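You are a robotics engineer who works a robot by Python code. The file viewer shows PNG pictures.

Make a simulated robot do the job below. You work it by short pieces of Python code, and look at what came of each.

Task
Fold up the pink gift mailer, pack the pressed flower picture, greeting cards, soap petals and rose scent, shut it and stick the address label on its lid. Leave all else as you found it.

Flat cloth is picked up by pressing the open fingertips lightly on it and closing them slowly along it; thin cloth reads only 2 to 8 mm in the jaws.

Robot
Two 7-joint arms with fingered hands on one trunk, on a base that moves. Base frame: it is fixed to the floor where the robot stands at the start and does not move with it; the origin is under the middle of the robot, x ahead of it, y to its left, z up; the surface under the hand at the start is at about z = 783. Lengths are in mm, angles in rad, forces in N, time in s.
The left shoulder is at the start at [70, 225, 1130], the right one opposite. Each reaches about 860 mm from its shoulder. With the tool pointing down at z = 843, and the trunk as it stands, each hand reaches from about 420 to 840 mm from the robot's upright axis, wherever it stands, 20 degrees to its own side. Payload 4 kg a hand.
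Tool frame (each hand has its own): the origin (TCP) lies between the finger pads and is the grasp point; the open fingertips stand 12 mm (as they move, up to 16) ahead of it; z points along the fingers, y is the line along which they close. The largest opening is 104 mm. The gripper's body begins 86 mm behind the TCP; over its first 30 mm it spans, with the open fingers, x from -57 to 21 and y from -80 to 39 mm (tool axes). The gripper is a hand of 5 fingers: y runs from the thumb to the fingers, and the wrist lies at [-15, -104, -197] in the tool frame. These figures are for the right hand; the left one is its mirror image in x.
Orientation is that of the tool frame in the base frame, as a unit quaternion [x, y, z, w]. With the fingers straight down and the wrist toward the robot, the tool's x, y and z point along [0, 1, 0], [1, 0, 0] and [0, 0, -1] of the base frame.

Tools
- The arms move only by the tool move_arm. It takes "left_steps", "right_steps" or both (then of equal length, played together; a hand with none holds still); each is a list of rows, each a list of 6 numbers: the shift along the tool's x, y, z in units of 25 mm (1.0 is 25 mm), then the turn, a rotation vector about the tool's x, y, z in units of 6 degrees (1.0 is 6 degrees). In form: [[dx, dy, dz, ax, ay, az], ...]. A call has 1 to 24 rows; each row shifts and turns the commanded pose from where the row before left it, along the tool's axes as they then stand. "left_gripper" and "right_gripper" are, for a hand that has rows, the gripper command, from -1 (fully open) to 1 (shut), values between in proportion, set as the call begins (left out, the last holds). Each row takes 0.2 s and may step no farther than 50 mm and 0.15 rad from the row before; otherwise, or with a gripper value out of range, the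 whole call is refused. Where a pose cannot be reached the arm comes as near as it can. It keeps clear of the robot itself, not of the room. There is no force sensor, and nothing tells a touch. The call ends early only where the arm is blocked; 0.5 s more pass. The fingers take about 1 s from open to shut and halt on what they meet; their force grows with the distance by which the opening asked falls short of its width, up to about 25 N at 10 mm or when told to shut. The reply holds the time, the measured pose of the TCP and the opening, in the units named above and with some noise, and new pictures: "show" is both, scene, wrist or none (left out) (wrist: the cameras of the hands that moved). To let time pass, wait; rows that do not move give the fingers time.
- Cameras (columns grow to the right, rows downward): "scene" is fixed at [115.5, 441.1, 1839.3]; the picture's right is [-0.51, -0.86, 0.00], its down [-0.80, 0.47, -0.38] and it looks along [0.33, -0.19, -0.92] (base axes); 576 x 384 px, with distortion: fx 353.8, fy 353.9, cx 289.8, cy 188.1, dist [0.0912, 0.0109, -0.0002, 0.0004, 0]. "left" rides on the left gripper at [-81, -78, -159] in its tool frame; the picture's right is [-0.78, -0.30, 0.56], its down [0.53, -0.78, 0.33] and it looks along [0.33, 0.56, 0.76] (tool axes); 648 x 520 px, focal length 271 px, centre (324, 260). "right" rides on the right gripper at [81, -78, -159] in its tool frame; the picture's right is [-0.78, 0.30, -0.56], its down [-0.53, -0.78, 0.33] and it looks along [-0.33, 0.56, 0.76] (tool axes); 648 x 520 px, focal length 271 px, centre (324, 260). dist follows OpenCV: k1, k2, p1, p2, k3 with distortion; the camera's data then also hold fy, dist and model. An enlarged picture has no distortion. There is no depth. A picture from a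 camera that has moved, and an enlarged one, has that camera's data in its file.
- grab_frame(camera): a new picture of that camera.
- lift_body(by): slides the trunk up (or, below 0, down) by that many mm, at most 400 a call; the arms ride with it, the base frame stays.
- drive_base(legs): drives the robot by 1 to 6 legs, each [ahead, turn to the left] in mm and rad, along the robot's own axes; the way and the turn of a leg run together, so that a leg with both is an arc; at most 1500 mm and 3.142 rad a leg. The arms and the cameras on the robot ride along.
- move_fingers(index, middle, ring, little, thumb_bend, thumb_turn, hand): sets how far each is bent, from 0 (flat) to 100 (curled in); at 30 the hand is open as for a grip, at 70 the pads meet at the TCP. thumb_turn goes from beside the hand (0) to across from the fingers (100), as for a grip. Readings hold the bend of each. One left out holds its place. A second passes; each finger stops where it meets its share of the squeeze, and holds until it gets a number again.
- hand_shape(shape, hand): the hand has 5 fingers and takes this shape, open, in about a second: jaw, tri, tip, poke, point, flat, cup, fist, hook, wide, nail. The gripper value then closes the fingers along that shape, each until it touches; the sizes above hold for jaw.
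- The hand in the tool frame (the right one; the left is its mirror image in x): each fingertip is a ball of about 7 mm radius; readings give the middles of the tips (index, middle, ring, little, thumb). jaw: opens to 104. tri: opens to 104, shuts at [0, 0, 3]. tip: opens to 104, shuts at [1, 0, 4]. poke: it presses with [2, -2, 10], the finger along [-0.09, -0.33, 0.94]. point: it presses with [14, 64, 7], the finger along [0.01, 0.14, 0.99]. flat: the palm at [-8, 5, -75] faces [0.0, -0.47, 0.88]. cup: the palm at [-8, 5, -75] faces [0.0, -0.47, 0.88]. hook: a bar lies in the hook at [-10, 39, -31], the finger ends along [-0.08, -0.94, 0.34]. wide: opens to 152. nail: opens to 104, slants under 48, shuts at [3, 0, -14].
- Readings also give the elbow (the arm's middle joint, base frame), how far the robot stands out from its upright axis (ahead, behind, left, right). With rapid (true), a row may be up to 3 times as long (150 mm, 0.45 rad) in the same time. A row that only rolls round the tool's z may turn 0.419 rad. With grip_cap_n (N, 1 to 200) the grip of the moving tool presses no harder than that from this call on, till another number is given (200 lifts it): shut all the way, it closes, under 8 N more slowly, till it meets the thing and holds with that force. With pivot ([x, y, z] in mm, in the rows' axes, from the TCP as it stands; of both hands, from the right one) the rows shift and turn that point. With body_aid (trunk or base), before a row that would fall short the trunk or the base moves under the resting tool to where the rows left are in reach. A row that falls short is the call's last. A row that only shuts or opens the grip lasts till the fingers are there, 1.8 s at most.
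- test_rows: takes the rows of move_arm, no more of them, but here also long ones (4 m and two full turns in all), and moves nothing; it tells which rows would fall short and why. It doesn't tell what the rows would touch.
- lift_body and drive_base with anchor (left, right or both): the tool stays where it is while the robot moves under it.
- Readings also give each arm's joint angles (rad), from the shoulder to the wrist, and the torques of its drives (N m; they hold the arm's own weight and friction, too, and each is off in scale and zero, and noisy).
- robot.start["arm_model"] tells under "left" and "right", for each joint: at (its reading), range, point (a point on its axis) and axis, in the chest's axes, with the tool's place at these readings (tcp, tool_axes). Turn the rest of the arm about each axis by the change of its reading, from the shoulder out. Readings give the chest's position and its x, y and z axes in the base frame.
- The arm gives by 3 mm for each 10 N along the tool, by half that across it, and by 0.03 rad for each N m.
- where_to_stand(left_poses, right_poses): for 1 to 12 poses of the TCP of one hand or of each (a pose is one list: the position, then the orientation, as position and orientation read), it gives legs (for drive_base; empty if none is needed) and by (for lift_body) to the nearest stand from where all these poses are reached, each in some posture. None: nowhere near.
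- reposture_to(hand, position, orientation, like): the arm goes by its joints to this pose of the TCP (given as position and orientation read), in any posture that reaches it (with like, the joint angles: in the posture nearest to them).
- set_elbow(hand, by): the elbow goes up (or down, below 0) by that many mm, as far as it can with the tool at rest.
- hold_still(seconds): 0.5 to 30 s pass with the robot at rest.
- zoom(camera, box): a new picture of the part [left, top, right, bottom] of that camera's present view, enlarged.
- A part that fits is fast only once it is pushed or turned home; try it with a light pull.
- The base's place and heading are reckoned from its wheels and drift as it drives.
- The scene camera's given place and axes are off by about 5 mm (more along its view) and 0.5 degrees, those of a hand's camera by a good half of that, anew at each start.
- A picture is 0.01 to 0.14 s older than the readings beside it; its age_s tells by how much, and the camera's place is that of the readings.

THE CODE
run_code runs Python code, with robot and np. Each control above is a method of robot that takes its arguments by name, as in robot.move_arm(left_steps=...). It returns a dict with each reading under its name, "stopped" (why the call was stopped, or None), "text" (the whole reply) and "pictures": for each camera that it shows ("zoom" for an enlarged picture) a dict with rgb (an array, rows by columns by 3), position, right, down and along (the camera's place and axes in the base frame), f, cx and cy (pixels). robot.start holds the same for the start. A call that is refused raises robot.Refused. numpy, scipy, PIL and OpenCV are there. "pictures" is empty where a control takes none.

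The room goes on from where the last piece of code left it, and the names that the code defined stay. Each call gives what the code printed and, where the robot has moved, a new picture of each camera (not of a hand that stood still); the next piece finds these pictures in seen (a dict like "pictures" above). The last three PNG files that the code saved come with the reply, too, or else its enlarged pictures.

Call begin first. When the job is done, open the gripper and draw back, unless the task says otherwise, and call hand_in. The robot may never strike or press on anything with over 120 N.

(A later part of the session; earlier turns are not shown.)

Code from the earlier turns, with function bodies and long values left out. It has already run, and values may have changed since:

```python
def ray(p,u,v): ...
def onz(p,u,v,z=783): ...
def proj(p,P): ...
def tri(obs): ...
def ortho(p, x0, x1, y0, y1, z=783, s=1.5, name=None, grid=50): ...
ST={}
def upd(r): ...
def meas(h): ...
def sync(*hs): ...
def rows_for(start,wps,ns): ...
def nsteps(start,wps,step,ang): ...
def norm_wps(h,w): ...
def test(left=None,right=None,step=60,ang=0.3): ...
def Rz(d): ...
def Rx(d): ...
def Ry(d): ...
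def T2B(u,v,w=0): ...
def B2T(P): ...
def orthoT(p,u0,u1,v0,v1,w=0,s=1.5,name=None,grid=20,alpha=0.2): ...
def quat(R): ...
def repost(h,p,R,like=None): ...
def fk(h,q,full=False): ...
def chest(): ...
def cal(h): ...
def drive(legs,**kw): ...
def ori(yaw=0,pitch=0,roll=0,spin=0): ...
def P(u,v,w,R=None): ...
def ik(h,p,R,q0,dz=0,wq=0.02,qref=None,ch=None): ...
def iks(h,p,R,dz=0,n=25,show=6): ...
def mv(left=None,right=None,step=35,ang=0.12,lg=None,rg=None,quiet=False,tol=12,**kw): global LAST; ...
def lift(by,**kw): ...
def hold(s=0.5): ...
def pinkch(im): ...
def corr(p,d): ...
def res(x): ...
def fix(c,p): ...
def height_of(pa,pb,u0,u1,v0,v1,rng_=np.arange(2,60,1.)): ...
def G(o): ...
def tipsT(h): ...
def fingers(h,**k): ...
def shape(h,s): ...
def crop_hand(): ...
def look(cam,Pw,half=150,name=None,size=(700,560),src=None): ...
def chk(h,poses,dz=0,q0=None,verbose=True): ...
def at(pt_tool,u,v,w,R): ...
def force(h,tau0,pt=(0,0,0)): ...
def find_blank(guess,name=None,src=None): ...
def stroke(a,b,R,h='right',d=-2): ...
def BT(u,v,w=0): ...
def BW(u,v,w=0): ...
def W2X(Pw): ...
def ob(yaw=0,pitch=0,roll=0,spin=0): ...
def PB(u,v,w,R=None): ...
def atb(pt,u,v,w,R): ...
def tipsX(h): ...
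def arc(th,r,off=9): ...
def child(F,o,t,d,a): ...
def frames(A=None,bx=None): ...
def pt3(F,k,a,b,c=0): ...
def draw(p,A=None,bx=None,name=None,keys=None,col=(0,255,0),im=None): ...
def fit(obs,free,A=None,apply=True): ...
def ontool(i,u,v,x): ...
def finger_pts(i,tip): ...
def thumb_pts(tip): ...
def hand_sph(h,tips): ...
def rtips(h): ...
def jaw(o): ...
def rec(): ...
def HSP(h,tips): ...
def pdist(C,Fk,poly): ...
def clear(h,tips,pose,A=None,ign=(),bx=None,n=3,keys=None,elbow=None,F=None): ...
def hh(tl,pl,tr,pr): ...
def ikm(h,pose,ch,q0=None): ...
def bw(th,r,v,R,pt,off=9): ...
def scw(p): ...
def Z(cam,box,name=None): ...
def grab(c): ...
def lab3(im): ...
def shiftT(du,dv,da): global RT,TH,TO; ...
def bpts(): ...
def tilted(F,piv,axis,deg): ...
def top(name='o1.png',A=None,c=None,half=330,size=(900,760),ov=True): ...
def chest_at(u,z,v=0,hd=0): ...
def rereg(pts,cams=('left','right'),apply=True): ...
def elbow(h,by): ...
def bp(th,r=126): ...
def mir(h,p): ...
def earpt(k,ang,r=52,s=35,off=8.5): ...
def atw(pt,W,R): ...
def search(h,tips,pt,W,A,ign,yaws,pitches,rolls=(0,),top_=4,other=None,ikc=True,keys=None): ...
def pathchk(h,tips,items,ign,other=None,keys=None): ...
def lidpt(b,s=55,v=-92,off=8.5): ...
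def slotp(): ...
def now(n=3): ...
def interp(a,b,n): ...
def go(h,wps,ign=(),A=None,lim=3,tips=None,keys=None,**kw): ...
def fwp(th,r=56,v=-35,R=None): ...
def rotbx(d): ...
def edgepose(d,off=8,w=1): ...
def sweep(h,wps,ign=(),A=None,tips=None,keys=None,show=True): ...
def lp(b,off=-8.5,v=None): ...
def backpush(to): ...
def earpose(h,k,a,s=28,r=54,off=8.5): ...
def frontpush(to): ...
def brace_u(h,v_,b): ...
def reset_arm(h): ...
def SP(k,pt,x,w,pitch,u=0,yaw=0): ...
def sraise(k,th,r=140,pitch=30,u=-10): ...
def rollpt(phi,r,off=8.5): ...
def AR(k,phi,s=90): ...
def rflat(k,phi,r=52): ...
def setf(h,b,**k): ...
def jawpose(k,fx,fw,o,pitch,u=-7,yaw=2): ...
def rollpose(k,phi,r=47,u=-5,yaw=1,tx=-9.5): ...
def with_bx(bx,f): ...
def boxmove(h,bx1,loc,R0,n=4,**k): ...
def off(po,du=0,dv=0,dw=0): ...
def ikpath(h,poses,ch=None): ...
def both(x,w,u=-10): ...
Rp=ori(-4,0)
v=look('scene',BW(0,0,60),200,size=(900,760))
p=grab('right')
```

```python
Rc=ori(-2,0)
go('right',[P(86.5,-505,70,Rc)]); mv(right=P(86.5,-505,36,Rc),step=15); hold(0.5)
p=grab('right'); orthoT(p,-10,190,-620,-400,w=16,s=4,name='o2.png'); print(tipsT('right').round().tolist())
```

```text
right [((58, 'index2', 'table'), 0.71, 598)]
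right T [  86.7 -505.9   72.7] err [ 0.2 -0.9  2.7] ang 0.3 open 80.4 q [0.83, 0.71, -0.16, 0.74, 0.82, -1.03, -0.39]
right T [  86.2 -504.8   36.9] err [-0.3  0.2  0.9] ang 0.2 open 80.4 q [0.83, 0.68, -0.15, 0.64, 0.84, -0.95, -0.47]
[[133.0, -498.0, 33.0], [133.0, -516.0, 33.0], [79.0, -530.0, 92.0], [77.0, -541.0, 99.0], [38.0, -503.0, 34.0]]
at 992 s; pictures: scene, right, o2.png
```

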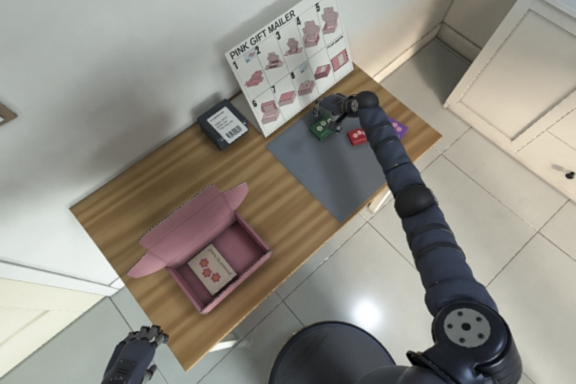

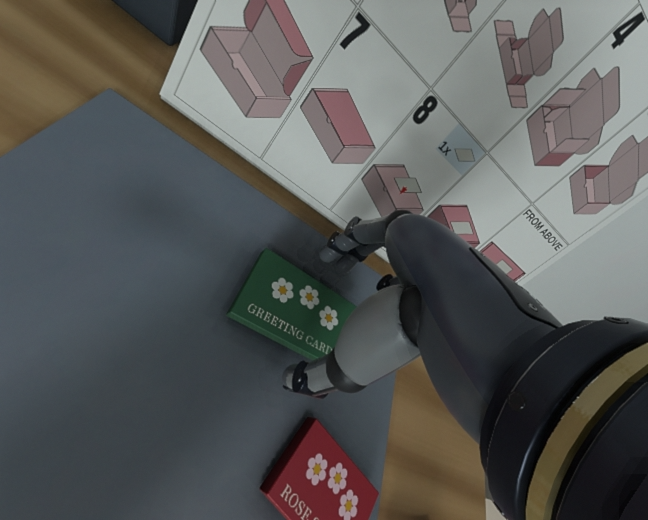

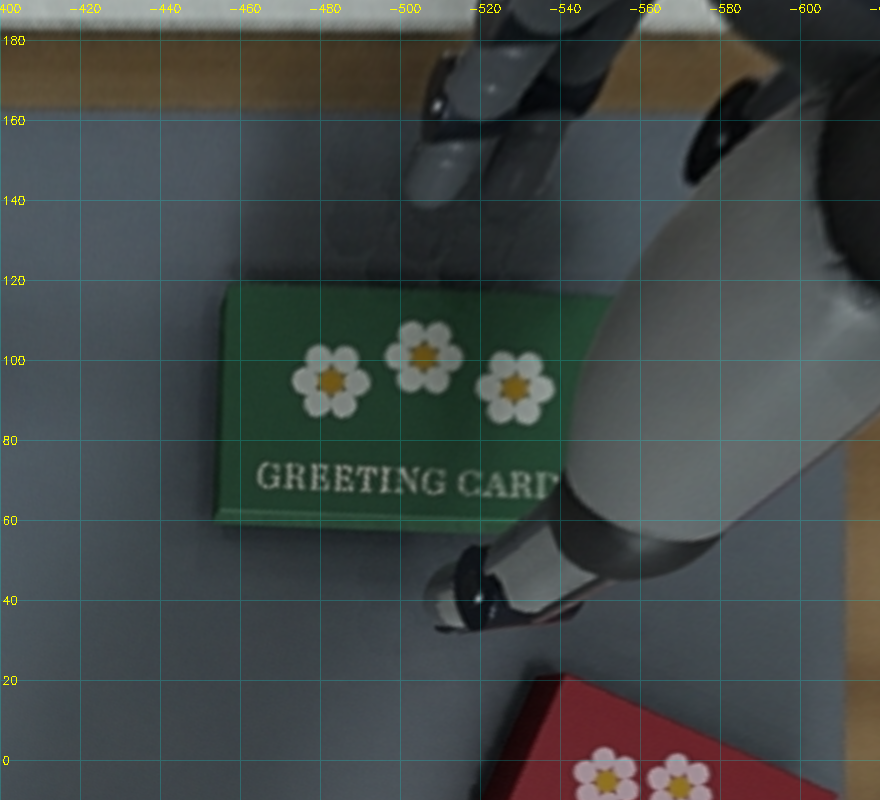

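```python
mv(right=P(89,-505,15,Rc),step=8,quiet=True); hold(0.5)
mv(right=P(89,-505,15,Rc),rg=1,grip_cap_n=10); hold(1.0); print(ST['right_opening'],tipsT('right').round(1).tolist()); W0=B2T(meas('right')[0])[2]
mv(right=P(88,-505,50,Rc),step=8); hold(0.5); print(ST['right_opening'],W0)
look('right',T2B(88,-505,45),100,'o2.png'); look('left',T2B(88,-505,45),110,'o1.png');
```

```text
right T [  88.7 -504.2   16.2] err [-0.3  0.8  1.2] ang 0.2 open 53.3 q [0.87, 0.65, -0.15, 0.51, 0.85, -0.88, -0.55]
51.4 [[120.0, -496.6, 12.7], [119.1, -514.8, 11.8], [82.3, -529.0, 80.1], [80.2, -540.9, 84.8], [52.0, -503.1, 12.8]]
right T [  87.1 -505.5   51.5] err [-0.9 -0.5  1.5] ang 0.2 open 51.4 q [0.84, 0.69, -0.15, 0.67, 0.83, -0.98, -0.45]
50.9 16.09999999999991
at 998 s; pictures: scene, right, o2.png, o1.png
```

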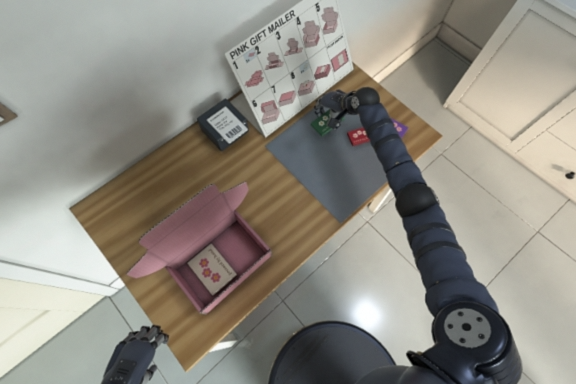

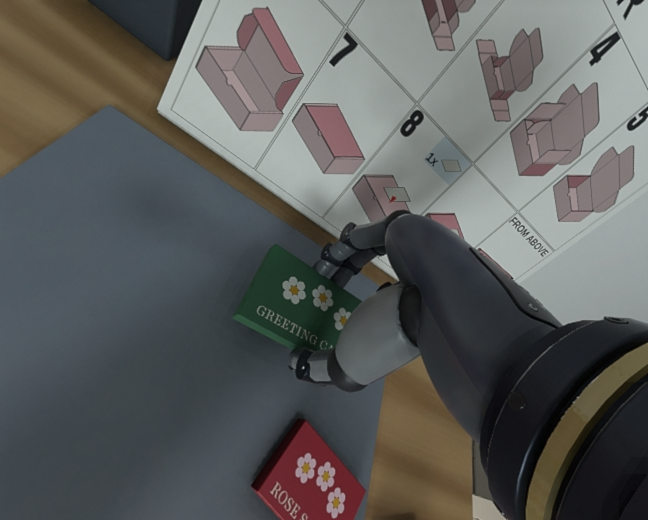

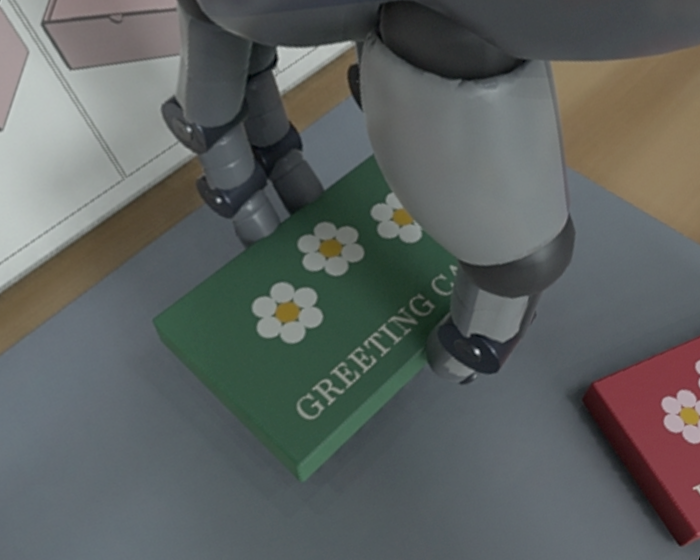

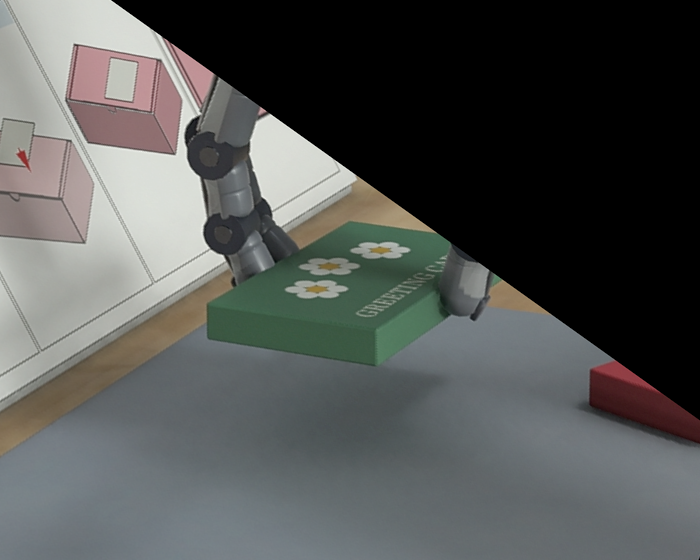

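```python
go('right',[P(40,-470,125,Rc),P(-100,-250,125,ori(35,0)),P(-90,-70,125,ori(75,0)),PB(-15,33,120,ob(90,0)),PB(4,35,100,ob(90,0)),PB(6,35,40,ob(90,0))],step=25,ang=0.09)
print(ST['right_opening'])
top('o1.png',half=200,c=BW(0,0,60)); look('right',BW(0,33,30),120,'o3.png');
```

```text
right [((54, 'middle2', 'table'), 0.77, 589), ((114, 'middle2', 'table'), 0.48, 434), ((34, 'middle2', 's1r'), 0.49, 242), ((33, 'thumb2', 's1r'), 0.48, 115), ((23, 'palm', 'lid'), 0.54, 125), ((16, 'middle0', 's2l'), 0.54, 131)]
right T [-34.4  73.1  39.1] err [-0.4  0.1 -0.9] ang 0.4 open 50.8 q [0.78, 0.15, -0.75, 1.23, 1.11, -1.34, -0.91]
50.8
at 1006 s; pictures: scene, right, o1.png, o3.png
```

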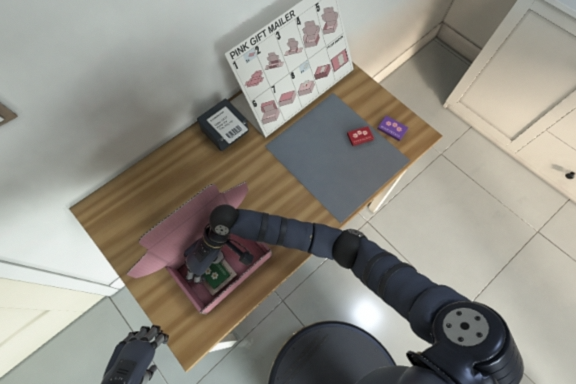

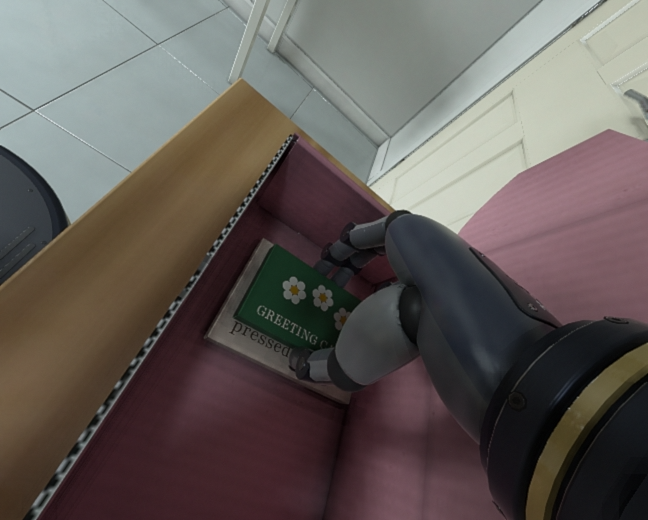

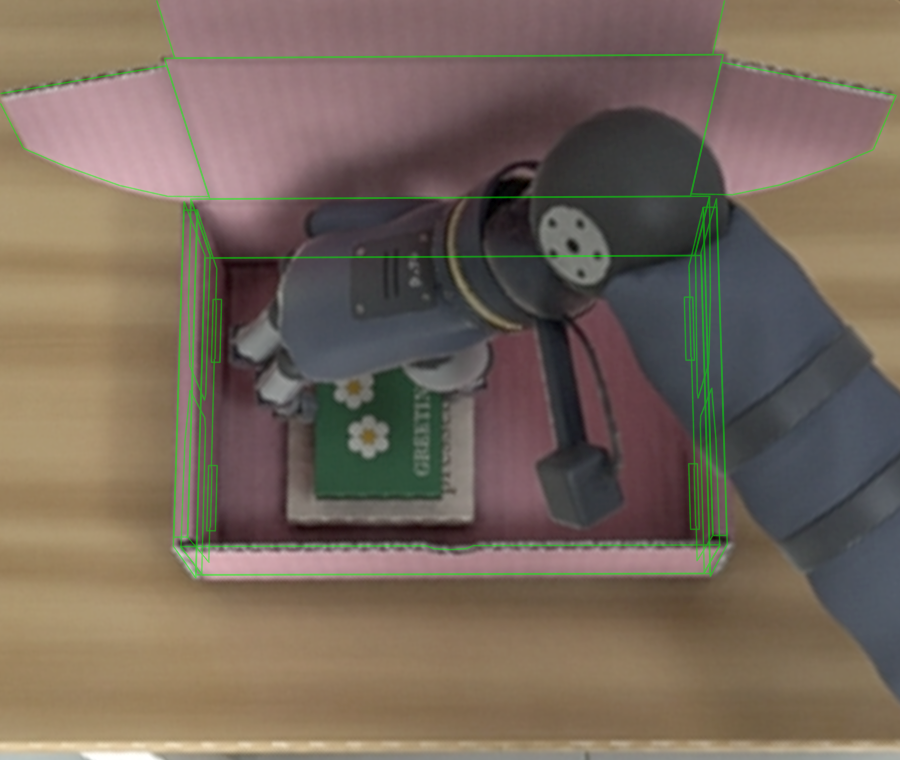

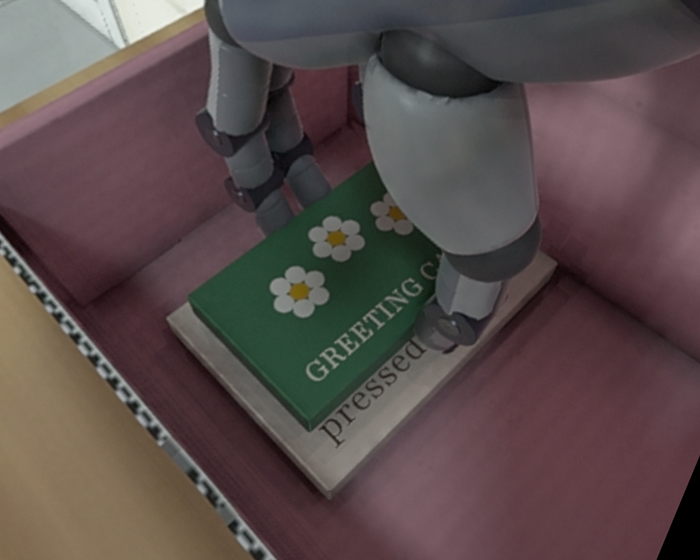

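```python
mv(right=PB(8,35,26.5,ob(90,0)),step=4); hold(0.5)
mv(right=PB(8,35,26.5,ob(90,0)),rg=G(74)); hold(0.8); print(ST['right_opening'],tipsX('right').round().tolist())
mv(right=[PB(7,34,60,ob(90,0)),PB(0,30,120,ob(90,0))],step=15)
Rs=ori(-77,0)
go('right',[P(-90,-70,135,ori(70,0)),P(-80,-250,130,ori(30,0)),P(-60,-500,110,ori(-30,0)),P(-69,-665,80,Rs)],rg=G(78))
top('o1.png',half=200,c=BW(0,0,60))
p=grab('right'); orthoT(p,-170,30,-770,-550,w=15,s=4,name='o2.png');
```

```text
right T [-31.8  73.9  26. ] err [ 0.2  0.9 -0.5] ang 0.4 open 51.1 q [0.78, 0.14, -0.75, 1.18, 1.11, -1.32, -0.94]
right T [-32.4  73.2  26.3] err [-0.4  0.2 -0.2] ang 0.4 open 73.3 q [0.77, 0.14, -0.75, 1.18, 1.11, -1.32, -0.94]
73.2 [[-1.0, 80.0, 23.0], [17.0, 79.0, 23.0], [33.0, 27.0, 82.0], [44.0, 27.0, 88.0], [8.0, -9.0, 24.0]]
right T [-38.5  68.3 121.3] err [1.5 0.3 1.3] ang 0.4 open 73.2 q [0.86, 0.18, -0.71, 1.38, 1.15, -1.49, -0.77]
right [((33, 'little0', 'lid'), 0.5, 132), ((43, 'index2', 's1r'), 0.52, 258), ((99, 'middle2', 'table'), 0.53, 439), ((69, 'middle2', 'table'), 0.63, 599)]
right T [ -69.9 -664.8   80.6] err [-0.9  0.2  0.6] ang 0.5 open 76.9 q [0.48, 0.83, 0.15, 1.06, 0.13, -1.36, 0.91]
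at 1018 s; pictures: scene, right, o1.png, o2.png
```

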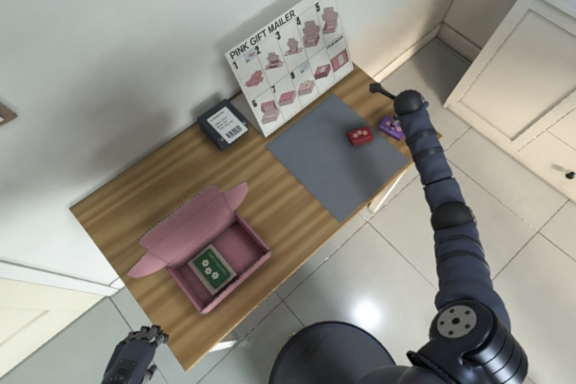

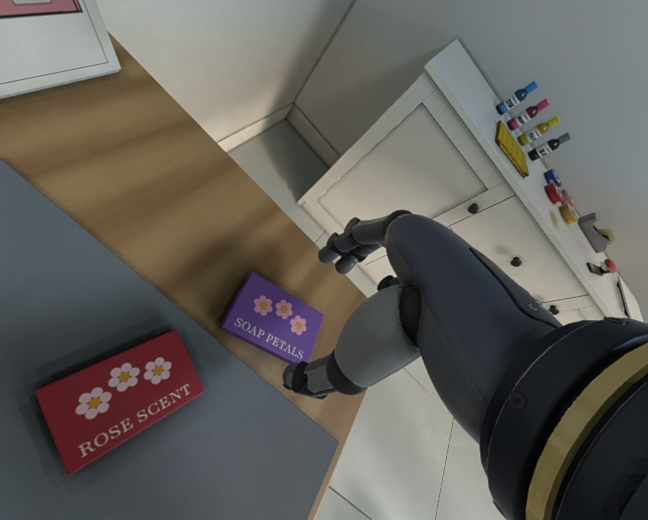

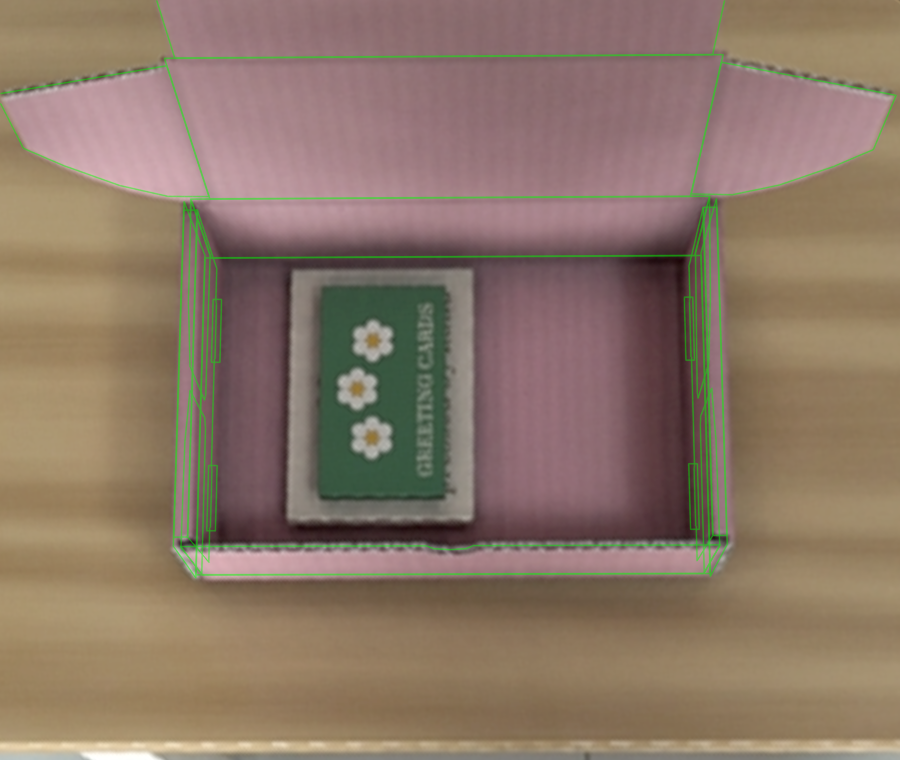

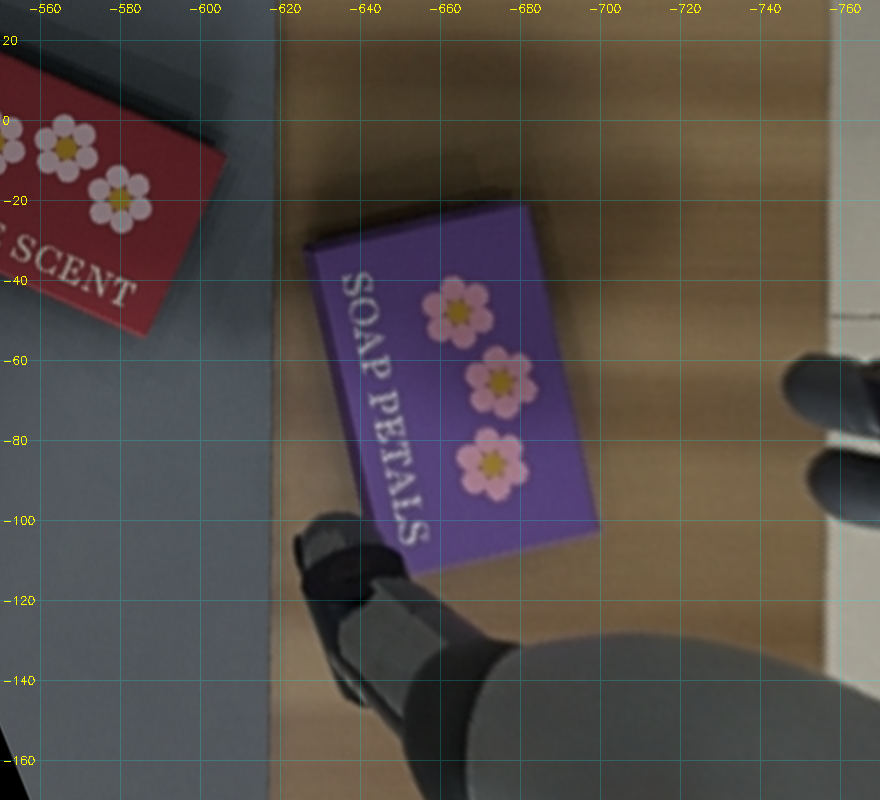

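```python
Rs=ori(-77.5,0)
mv(right=P(-67.8,-664.5,36,Rs),rg=G(72),step=15); hold(0.5)
p=grab('right'); orthoT(p,-170,30,-770,-550,w=15,s=3,name='o1.png')
mv(right=P(-67.8,-664.5,13,Rs),step=8,quiet=True); hold(0.5)
mv(right=P(-67.8,-664.5,13,Rs),rg=1,grip_cap_n=8); hold(1.2); print(ST['right_opening'],tipsT('right').round(1).tolist()); W0=B2T(meas('right')[0])[2]
mv(right=P(-67.8,-664.5,50,Rs),step=8); hold(0.5); print(ST['right_opening'],W0)
look('right',T2B(-68,-664,45),100,'o2.png')
t=rtips('right').copy(); t[:2,1]+=8; t[4,1]-=8
for u in (0,8,15):
    for v in (-54,):
        print(u,v,clear('right',t,PB(u,v,15,ob(0,0)),ign=[('','base'),('','table')],n=4),ikm('right',PB(u,v,15,ob(0,0)),chest())[0],ikm('right',PB(u,v,115,ob(0,0)),chest())[0])
```

```text
right T [ -68.6 -666.    37.8] err [-0.8 -1.5  1.8] ang 0.2 open 73.0 q [0.48, 0.79, 0.13, 0.96, 0.09, -1.25, 0.95]
right T [ -68.3 -663.8   14.5] err [-0.5  0.7  1.5] ang 0.2 open 48.5 q [0.48, 0.77, 0.12, 0.9, 0.08, -1.19, 0.96]
48.1 [[-53.8, -690.2, 10.3], [-69.4, -694.9, 11.3], [-94.4, -664.8, 79.2], [-105.5, -666.8, 85.3], [-75.6, -629.0, 11.8]]
right T [ -66.9 -664.1   51.5] err [0.9 0.4 1.5] ang 0.2 open 48.1 q [0.48, 0.8, 0.14, 1.0, 0.1, -1.29, 0.94]
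48.1 14.599999999999909
0 -54 [(7, 'little0', 's1r'), (7, 'little0', 's2r'), (10, 'little0', 'br'), (12, 'little0', 'sr')] 0.522067055619176 0.3055157603763008
8 -54 [(5, 'middle0', 'b'), (7, 'little0', 's1r'), (7, 'little0', 's2r'), (10, 'little0', 'br')] 0.5183667826498672 0.31938851037999516
15 -54 [(-2, 'middle0', 'b'), (7, 'little0', 's1r'), (7, 'little0', 's2r'), (9, 'little0', 'br')] 0.5149667918865798 0.3317705924652108
at 1026 s; pictures: scene, right, o1.png, o2.png
```

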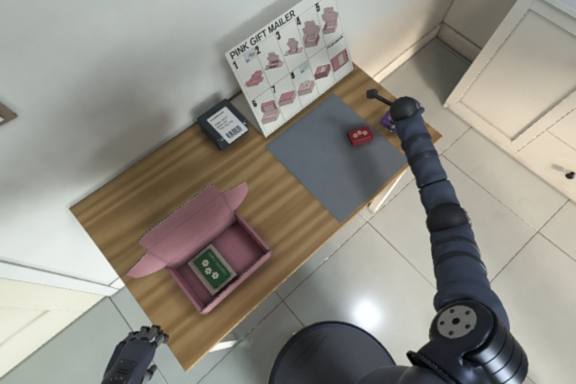

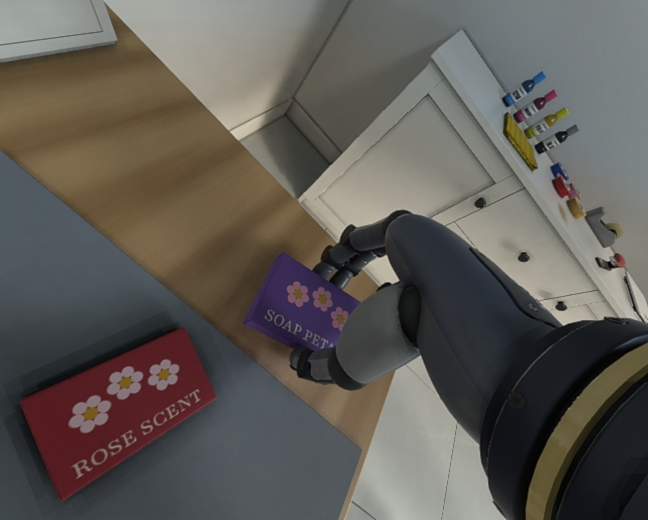

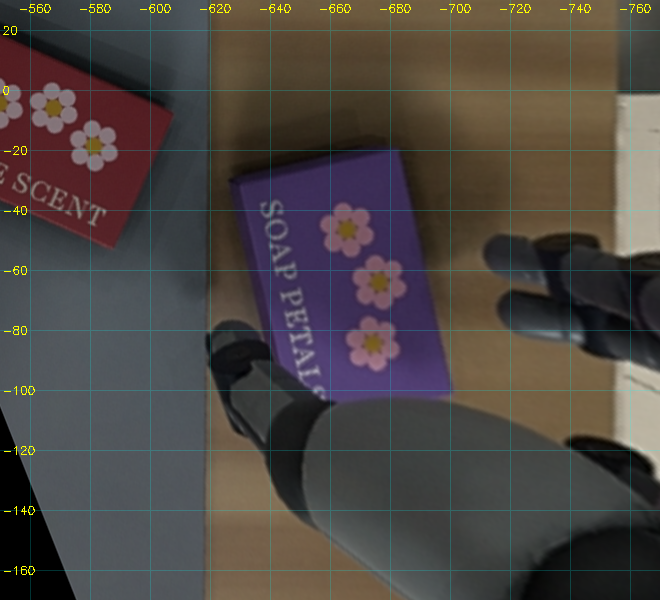

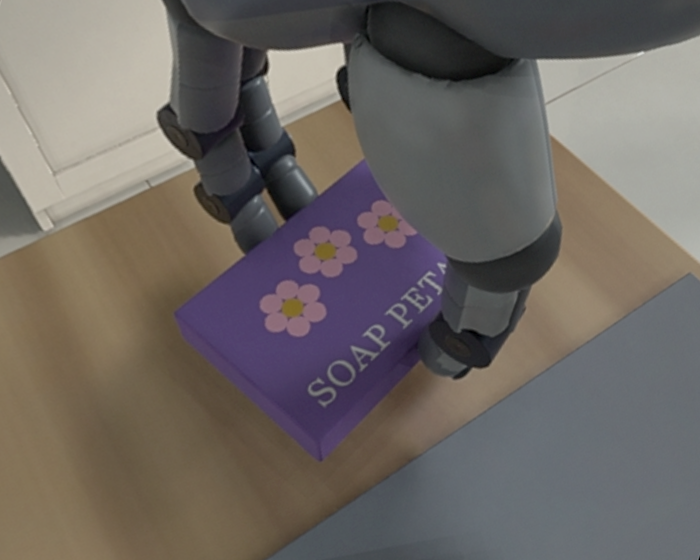

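```python
print(clear('right',t,PB(-3,-53,15,ob(0,0)),ign=[('','base'),('','table'),('little','*'),('middle','*')],n=3))
go('right',[P(-67,-640,120,Rs),P(-70,-400,125,ori(-25,0)),P(-70,-150,122,ori(0,0)),PB(-10,-53,118,ob(0,0)),PB(-3,-53,100,ob(0,0)),PB(-3,-53,38,ob(0,0))],step=25,ang=0.09)
print(ST['right_opening'])
top('o1.png',half=200,c=BW(0,0,60)); look('right',BW(0,-50,30),120,'o3.png');
```

```text
[(13, 'palm', 's1r'), (13, 'palm', 's2r'), (14, 'thumb1', 'f')]
right [((56, 'index2', 'table'), 0.5, 725), ((109, 'index2', 'table'), 0.46, 489), ((49, 'middle0', 'dr'), 0.35, 272), ((29, 'index2', 's1r'), 0.28, 138), ((23, 'middle0', 'lid'), 0.34, 135), ((12, 'little0', 's1r'), 0.4, 126)]
right T [-44.1 -14.4  39. ] err [-1.1  0.6  1. ] ang 0.3 open 49.2 q [0.45, 0.23, -0.71, 1.78, 0.03, -1.5, 0.77]
49.2
at 1034 s; pictures: scene, right, o1.png, o3.png
```

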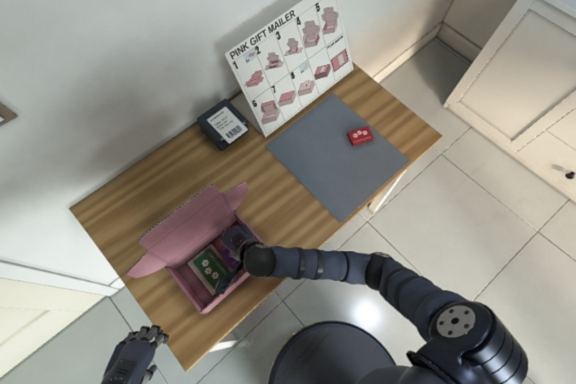

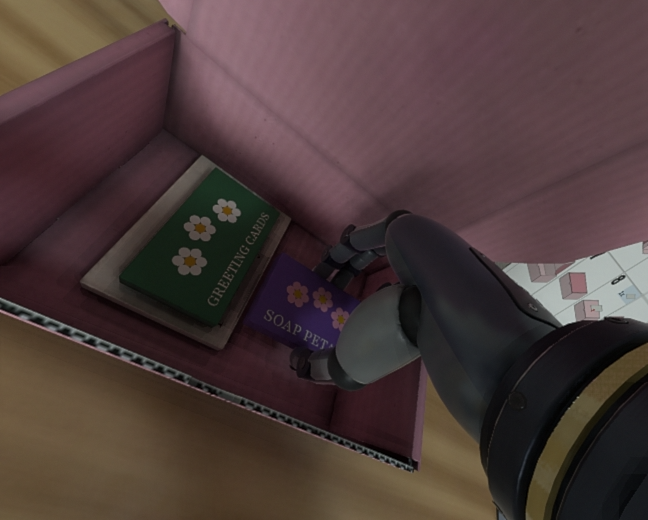

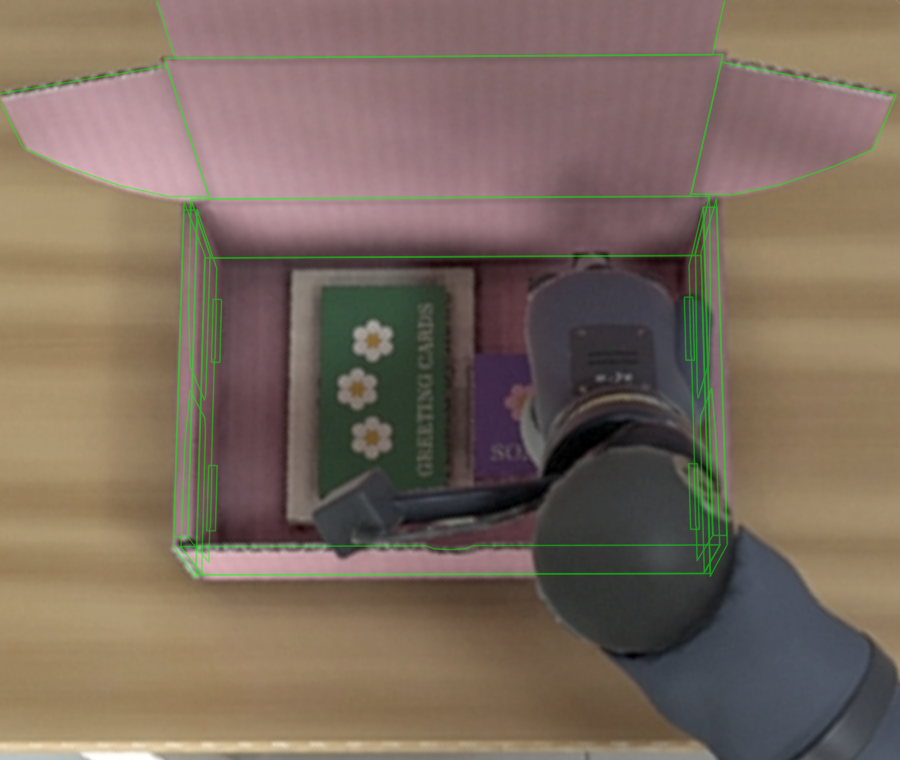

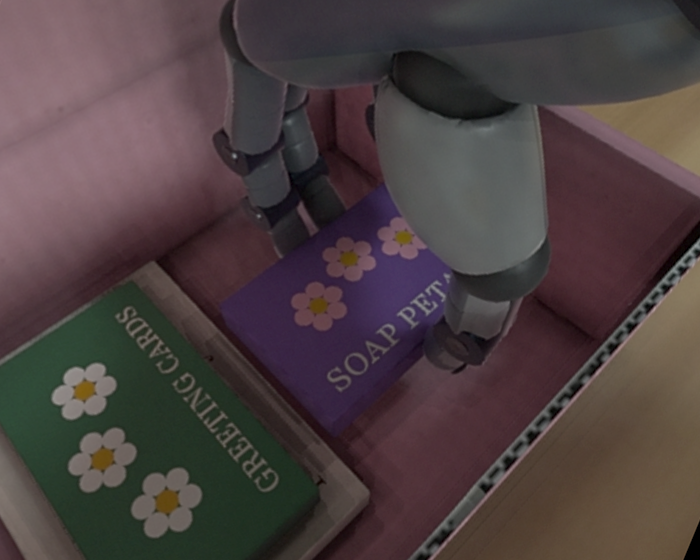

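```python
mv(right=[PB(-2,-56.5,34,ob(0,0)),PB(-1,-56.5,24,ob(0,0))],step=4); look('right',BW(0,-40,15),80,'o3.png')
mv(right=PB(-1,-56.5,15.5,ob(0,0)),step=4); hold(0.5)
mv(right=PB(-1,-56.5,15.5,ob(0,0)),rg=G(68)); hold(0.8); print(ST['right_opening'],tipsX('right').round().tolist())
mv(right=[PB(-2,-55,50,ob(0,0)),PB(-8,-53,118,ob(0,0))],step=15)
Rr=ori(-23,0)
go('right',[P(-70,-150,125,ori(0,0)),P(-60,-400,115,ori(-15,0)),P(-16,-566,70,Rr)],rg=G(72))
top('o1.png',half=200,c=BW(0,0,60))
p=grab('right'); orthoT(p,-110,90,-680,-460,w=17,s=4,name='o2.png');
```

```text
right T [-41.  -19.4  25.8] err [-0.  -0.9  1.8] ang 0.3 open 48.8 q [0.44, 0.24, -0.71, 1.74, 0.03, -1.45, 0.77]
right T [-40.4 -19.   17.3] err [ 0.6 -0.5  1.8] ang 0.3 open 48.8 q [0.44, 0.24, -0.71, 1.73, 0.02, -1.43, 0.77]
right T [-40.6 -18.7  17.3] err [ 0.4 -0.2  1.8] ang 0.3 open 68.9 q [0.44, 0.24, -0.71, 1.73, 0.02, -1.43, 0.78]
69.0 [[40.0, -47.0, 14.0], [41.0, -65.0, 14.0], [-7.0, -82.0, 72.0], [-8.0, -92.0, 77.0], [-42.0, -56.0, 14.0]]
right T [-47.9 -15.7 118.8] err [ 0.1 -0.7  0.8] ang 0.3 open 69.0 q [0.56, 0.21, -0.66, 1.9, 0.1, -1.72, 0.73]
right [((26, 'middle0', 'lid'), 0.29, 158), ((54, 'middle0', 'dr'), 0.37, 290), ((58, 'thumb2', 'table'), 0.67, 513)]
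right T [ -16.2 -567.6   72.8] err [-0.2 -1.6  2.8] ang 0.2 open 72.7 q [0.35, 0.88, 0.08, 1.21, 0.71, -1.09, 0.12]
at 1045 s; pictures: scene, right, o3.png, o1.png, o2.png
```

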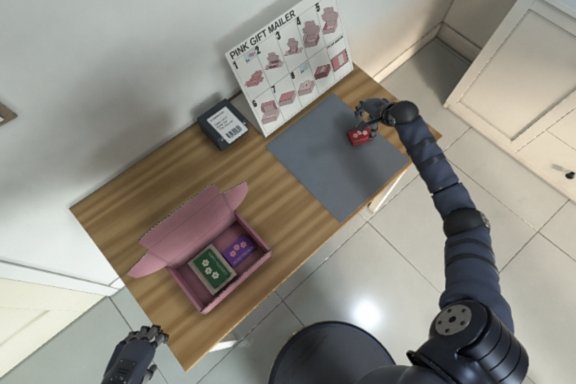

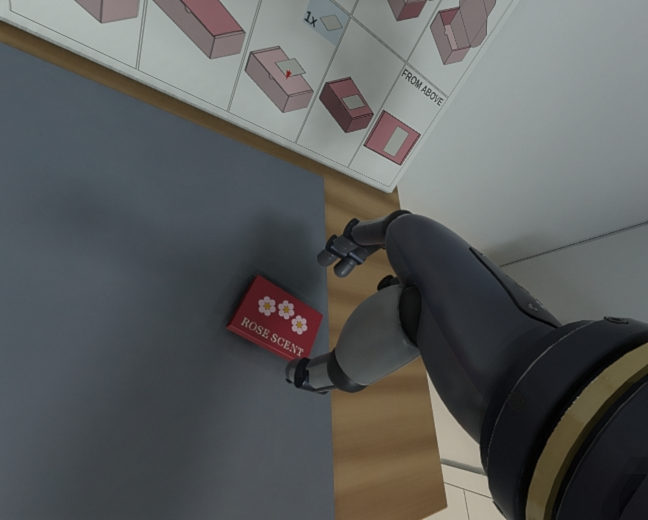

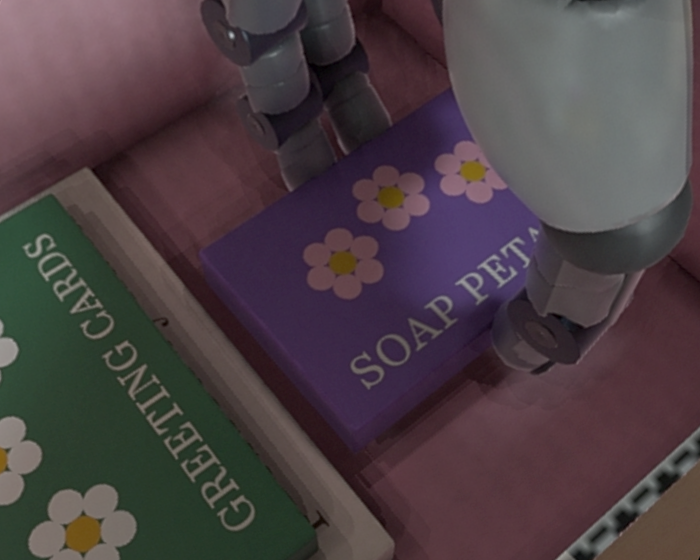

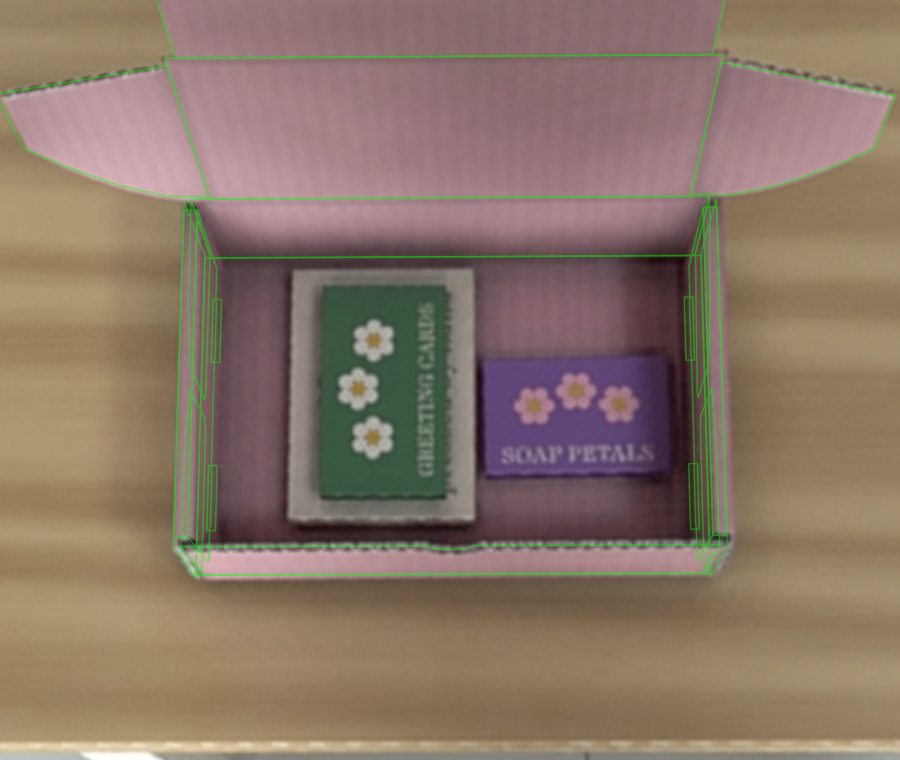

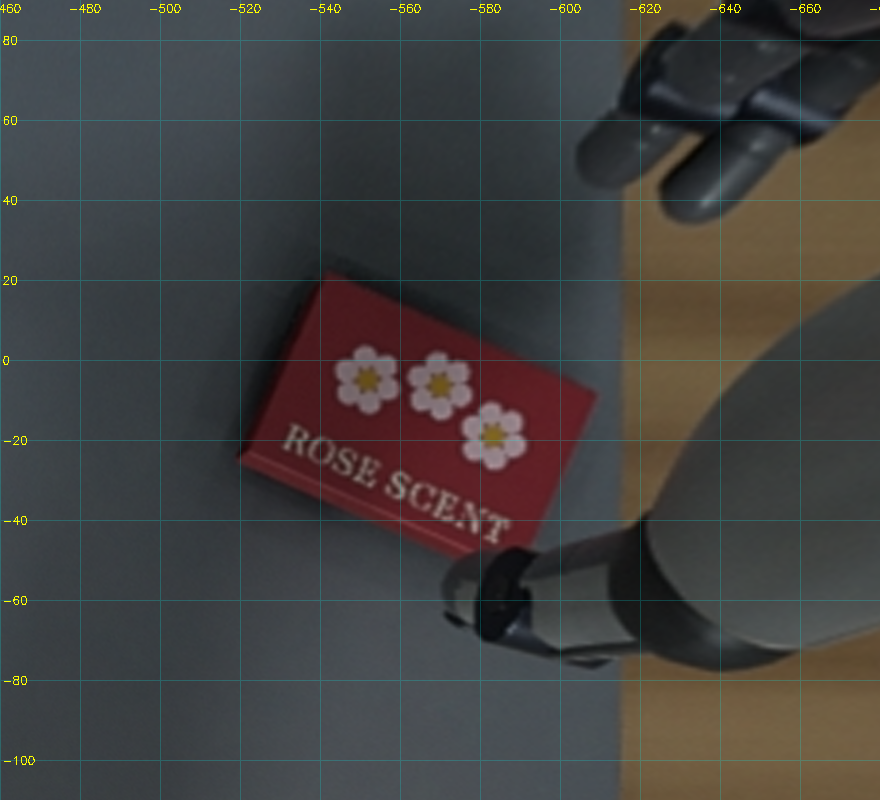

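```python
Rr=ori(-24.8,0)
mv(right=P(-15.4,-565.6,36,Rr),step=15); hold(0.5)
p=grab('right'); orthoT(p,-110,90,-680,-460,w=17,s=3,name='o2.png')
mv(right=P(-15.4,-565.6,15,Rr),step=8,quiet=True); hold(0.5)
mv(right=P(-15.4,-565.6,15,Rr),rg=1,grip_cap_n=8); hold(1.2); print(ST['right_opening'],tipsT('right').round(1).tolist()); W0=B2T(meas('right')[0])[2]
mv(right=P(-15.4,-565.6,50,Rr),step=8); hold(0.5); print(ST['right_opening'],W0)
assert 35<ST['right_opening']<55
go('right',[P(-30,-540,120,Rr),P(-70,-350,125,ori(-15,0)),P(-70,-150,122,ori(0,0)),PB(-10,-53,118,ob(0,0)),PB(-2,-53,100,ob(0,0)),PB(-1,-53,42,ob(0,0))],step=25,ang=0.09)
top('o1.png',half=200,c=BW(0,0,60)); look('right',BW(0,-50,30),100,'o3.png');
```

```text
right T [ -15.9 -566.7   36.8] err [-0.5 -1.1  0.8] ang 0.3 open 72.7 q [0.34, 0.84, 0.06, 1.15, 0.67, -1.02, 0.14]
right T [ -17.4 -564.8   15.9] err [-2.   0.8  0.9] ang 0.3 open 44.8 q [0.34, 0.82, 0.06, 1.11, 0.66, -0.97, 0.12]
43.9 [[10.7, -568.2, 12.2], [3.3, -584.4, 12.1], [-32.3, -584.9, 81.0], [-38.5, -595.4, 86.2], [-46.5, -551.1, 13.7]]
right T [ -15.7 -564.3   51.6] err [-0.3  1.3  1.6] ang 0.3 open 43.9 q [0.34, 0.86, 0.07, 1.19, 0.67, -1.06, 0.15]
43.9 16.0
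right [((56, 'index2', 'table'), 0.76, 629), ((109, 'index2', 'table'), 0.52, 448), ((51, 'middle0', 'dr'), 0.36, 272), ((29, 'index2', 's1r'), 0.29, 138), ((24, 'middle0', 'lid'), 0.35, 135), ((13, 'little0', 's1r'), 0.4, 126)]
right T [-42.7 -13.4  44. ] err [-1.7  1.6  2. ] ang 0.2 open 42.7 q [0.48, 0.24, -0.72, 1.78, 0.04, -1.51, 0.78]
at 1060 s; pictures: scene, right, o2.png, o1.png, o3.png
```

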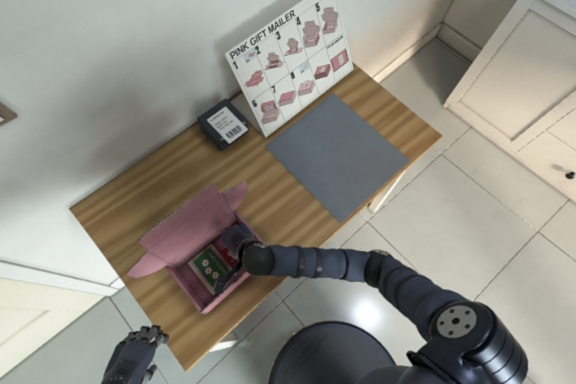

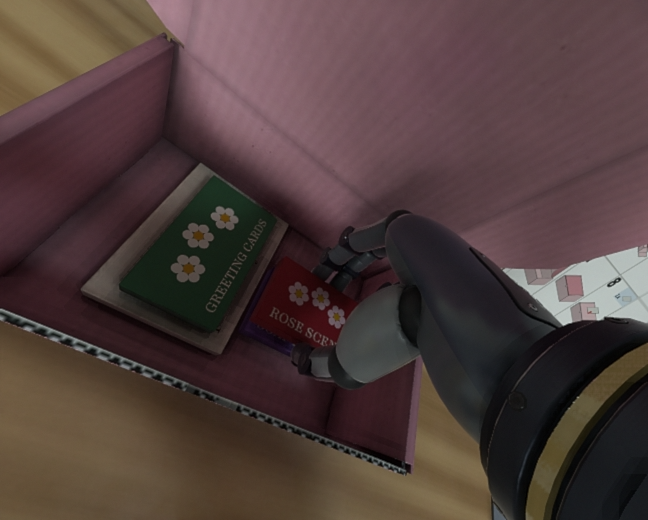

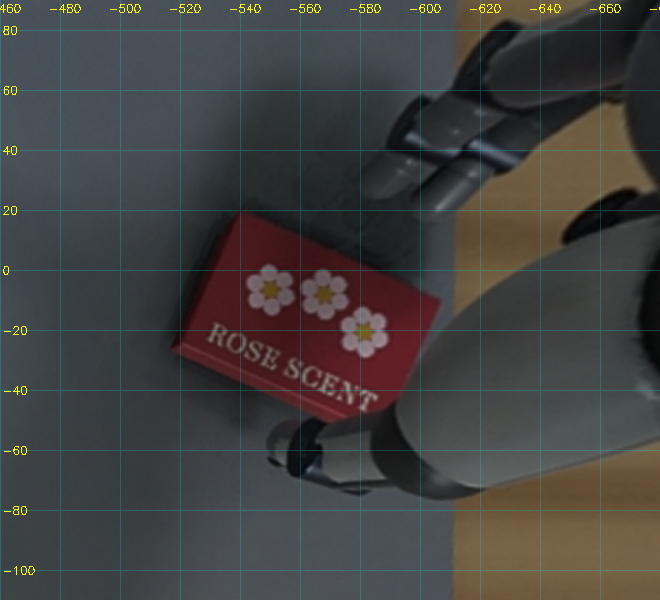

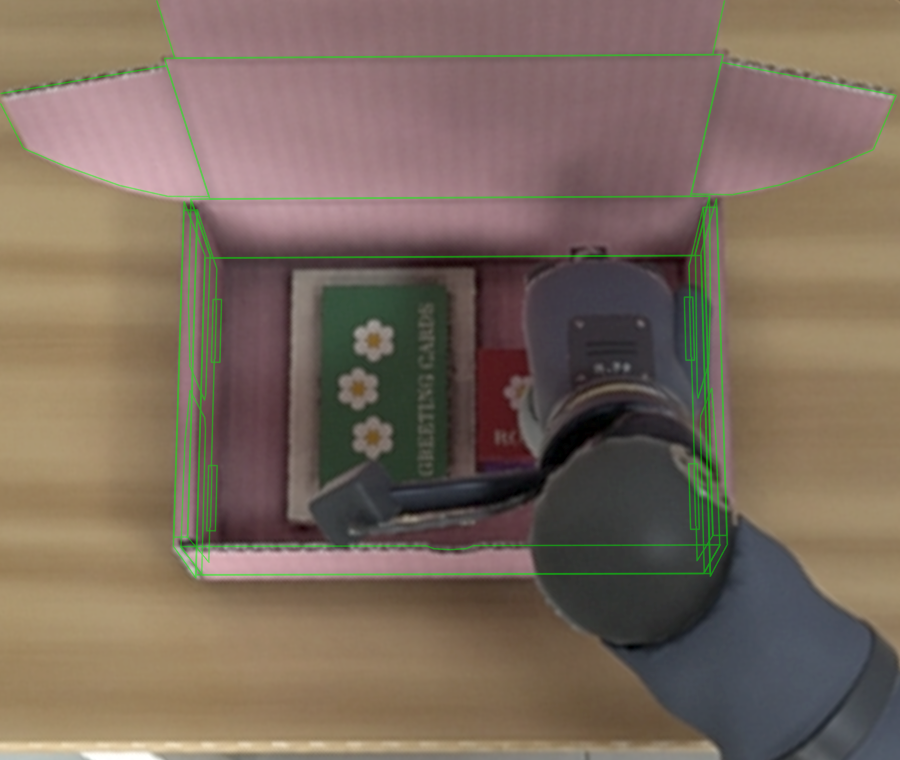

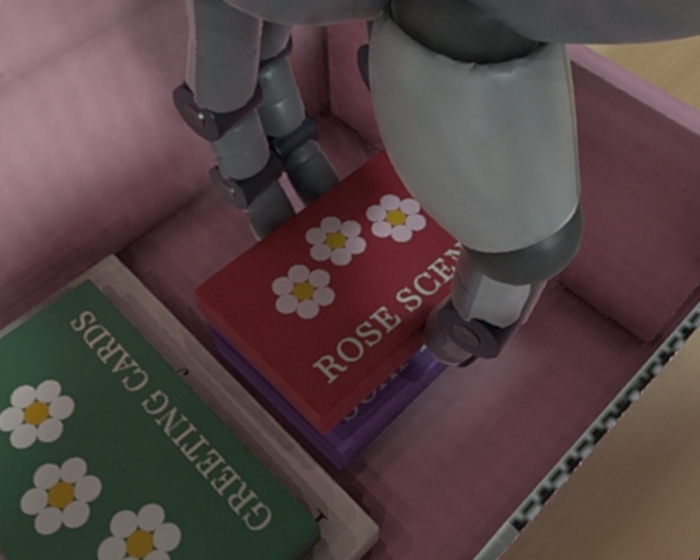

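```python
mv(right=PB(-1,-55,33,ob(0,0)),step=4); look('right',BW(0,-45,25),70,'o3.png')
mv(right=PB(-1,-55,28.5,ob(0,0)),step=3); hold(0.5)
mv(right=PB(-1,-55,28.5,ob(0,0)),rg=G(64)); hold(0.8); print(ST['right_opening'],tipsX('right').round().tolist())
mv(right=[PB(-2,-54,60,ob(0,0)),PB(-8,-53,118,ob(0,0))],step=15)
go('right',[P(-90,-150,140,ori(15,0)),P(-120,-260,170,ori(30,10))],grip_cap_n=200)
VT=top('o1.png',half=200,c=BW(0,0,60),ov=False)
look('left',BW(0,0,50),150,'o2.png');
```

```text
right T [-40.7 -16.4  33.5] err [0.3 0.6 0.5] ang 0.3 open 41.8 q [0.46, 0.24, -0.72, 1.76, 0.04, -1.48, 0.78]
right T [-40.1 -15.5  30.2] err [0.9 1.5 1.7] ang 0.2 open 42.6 q [0.46, 0.24, -0.72, 1.75, 0.03, -1.46, 0.78]
right T [-40.1 -15.7  30.3] err [0.9 1.3 1.8] ang 0.3 open 63.4 q [0.46, 0.24, -0.72, 1.75, 0.04, -1.46, 0.78]
63.8 [[39.0, -45.0, 26.0], [39.0, -62.0, 26.0], [-7.0, -79.0, 86.0], [-8.0, -89.0, 93.0], [-40.0, -54.0, 27.0]]
right T [-47.9 -13.6 120.7] err [0.1 1.4 2.7] ang 0.2 open 63.8 q [0.57, 0.22, -0.68, 1.9, 0.1, -1.72, 0.75]
right [((31, 'middle0', 'lid'), 0.3, 161), ((72, 'middle0', 'dr'), 0.29, 333)]
right T [-121.3 -259.9  172.6] err [-1.3  0.1  2.6] ang 0.4 open 63.8 q [-0.08, 0.93, 0.21, 2.2, 1.12, -1.18, -0.05]
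at 1069 s; pictures: scene, right, o3.png, o1.png, o2.png
```

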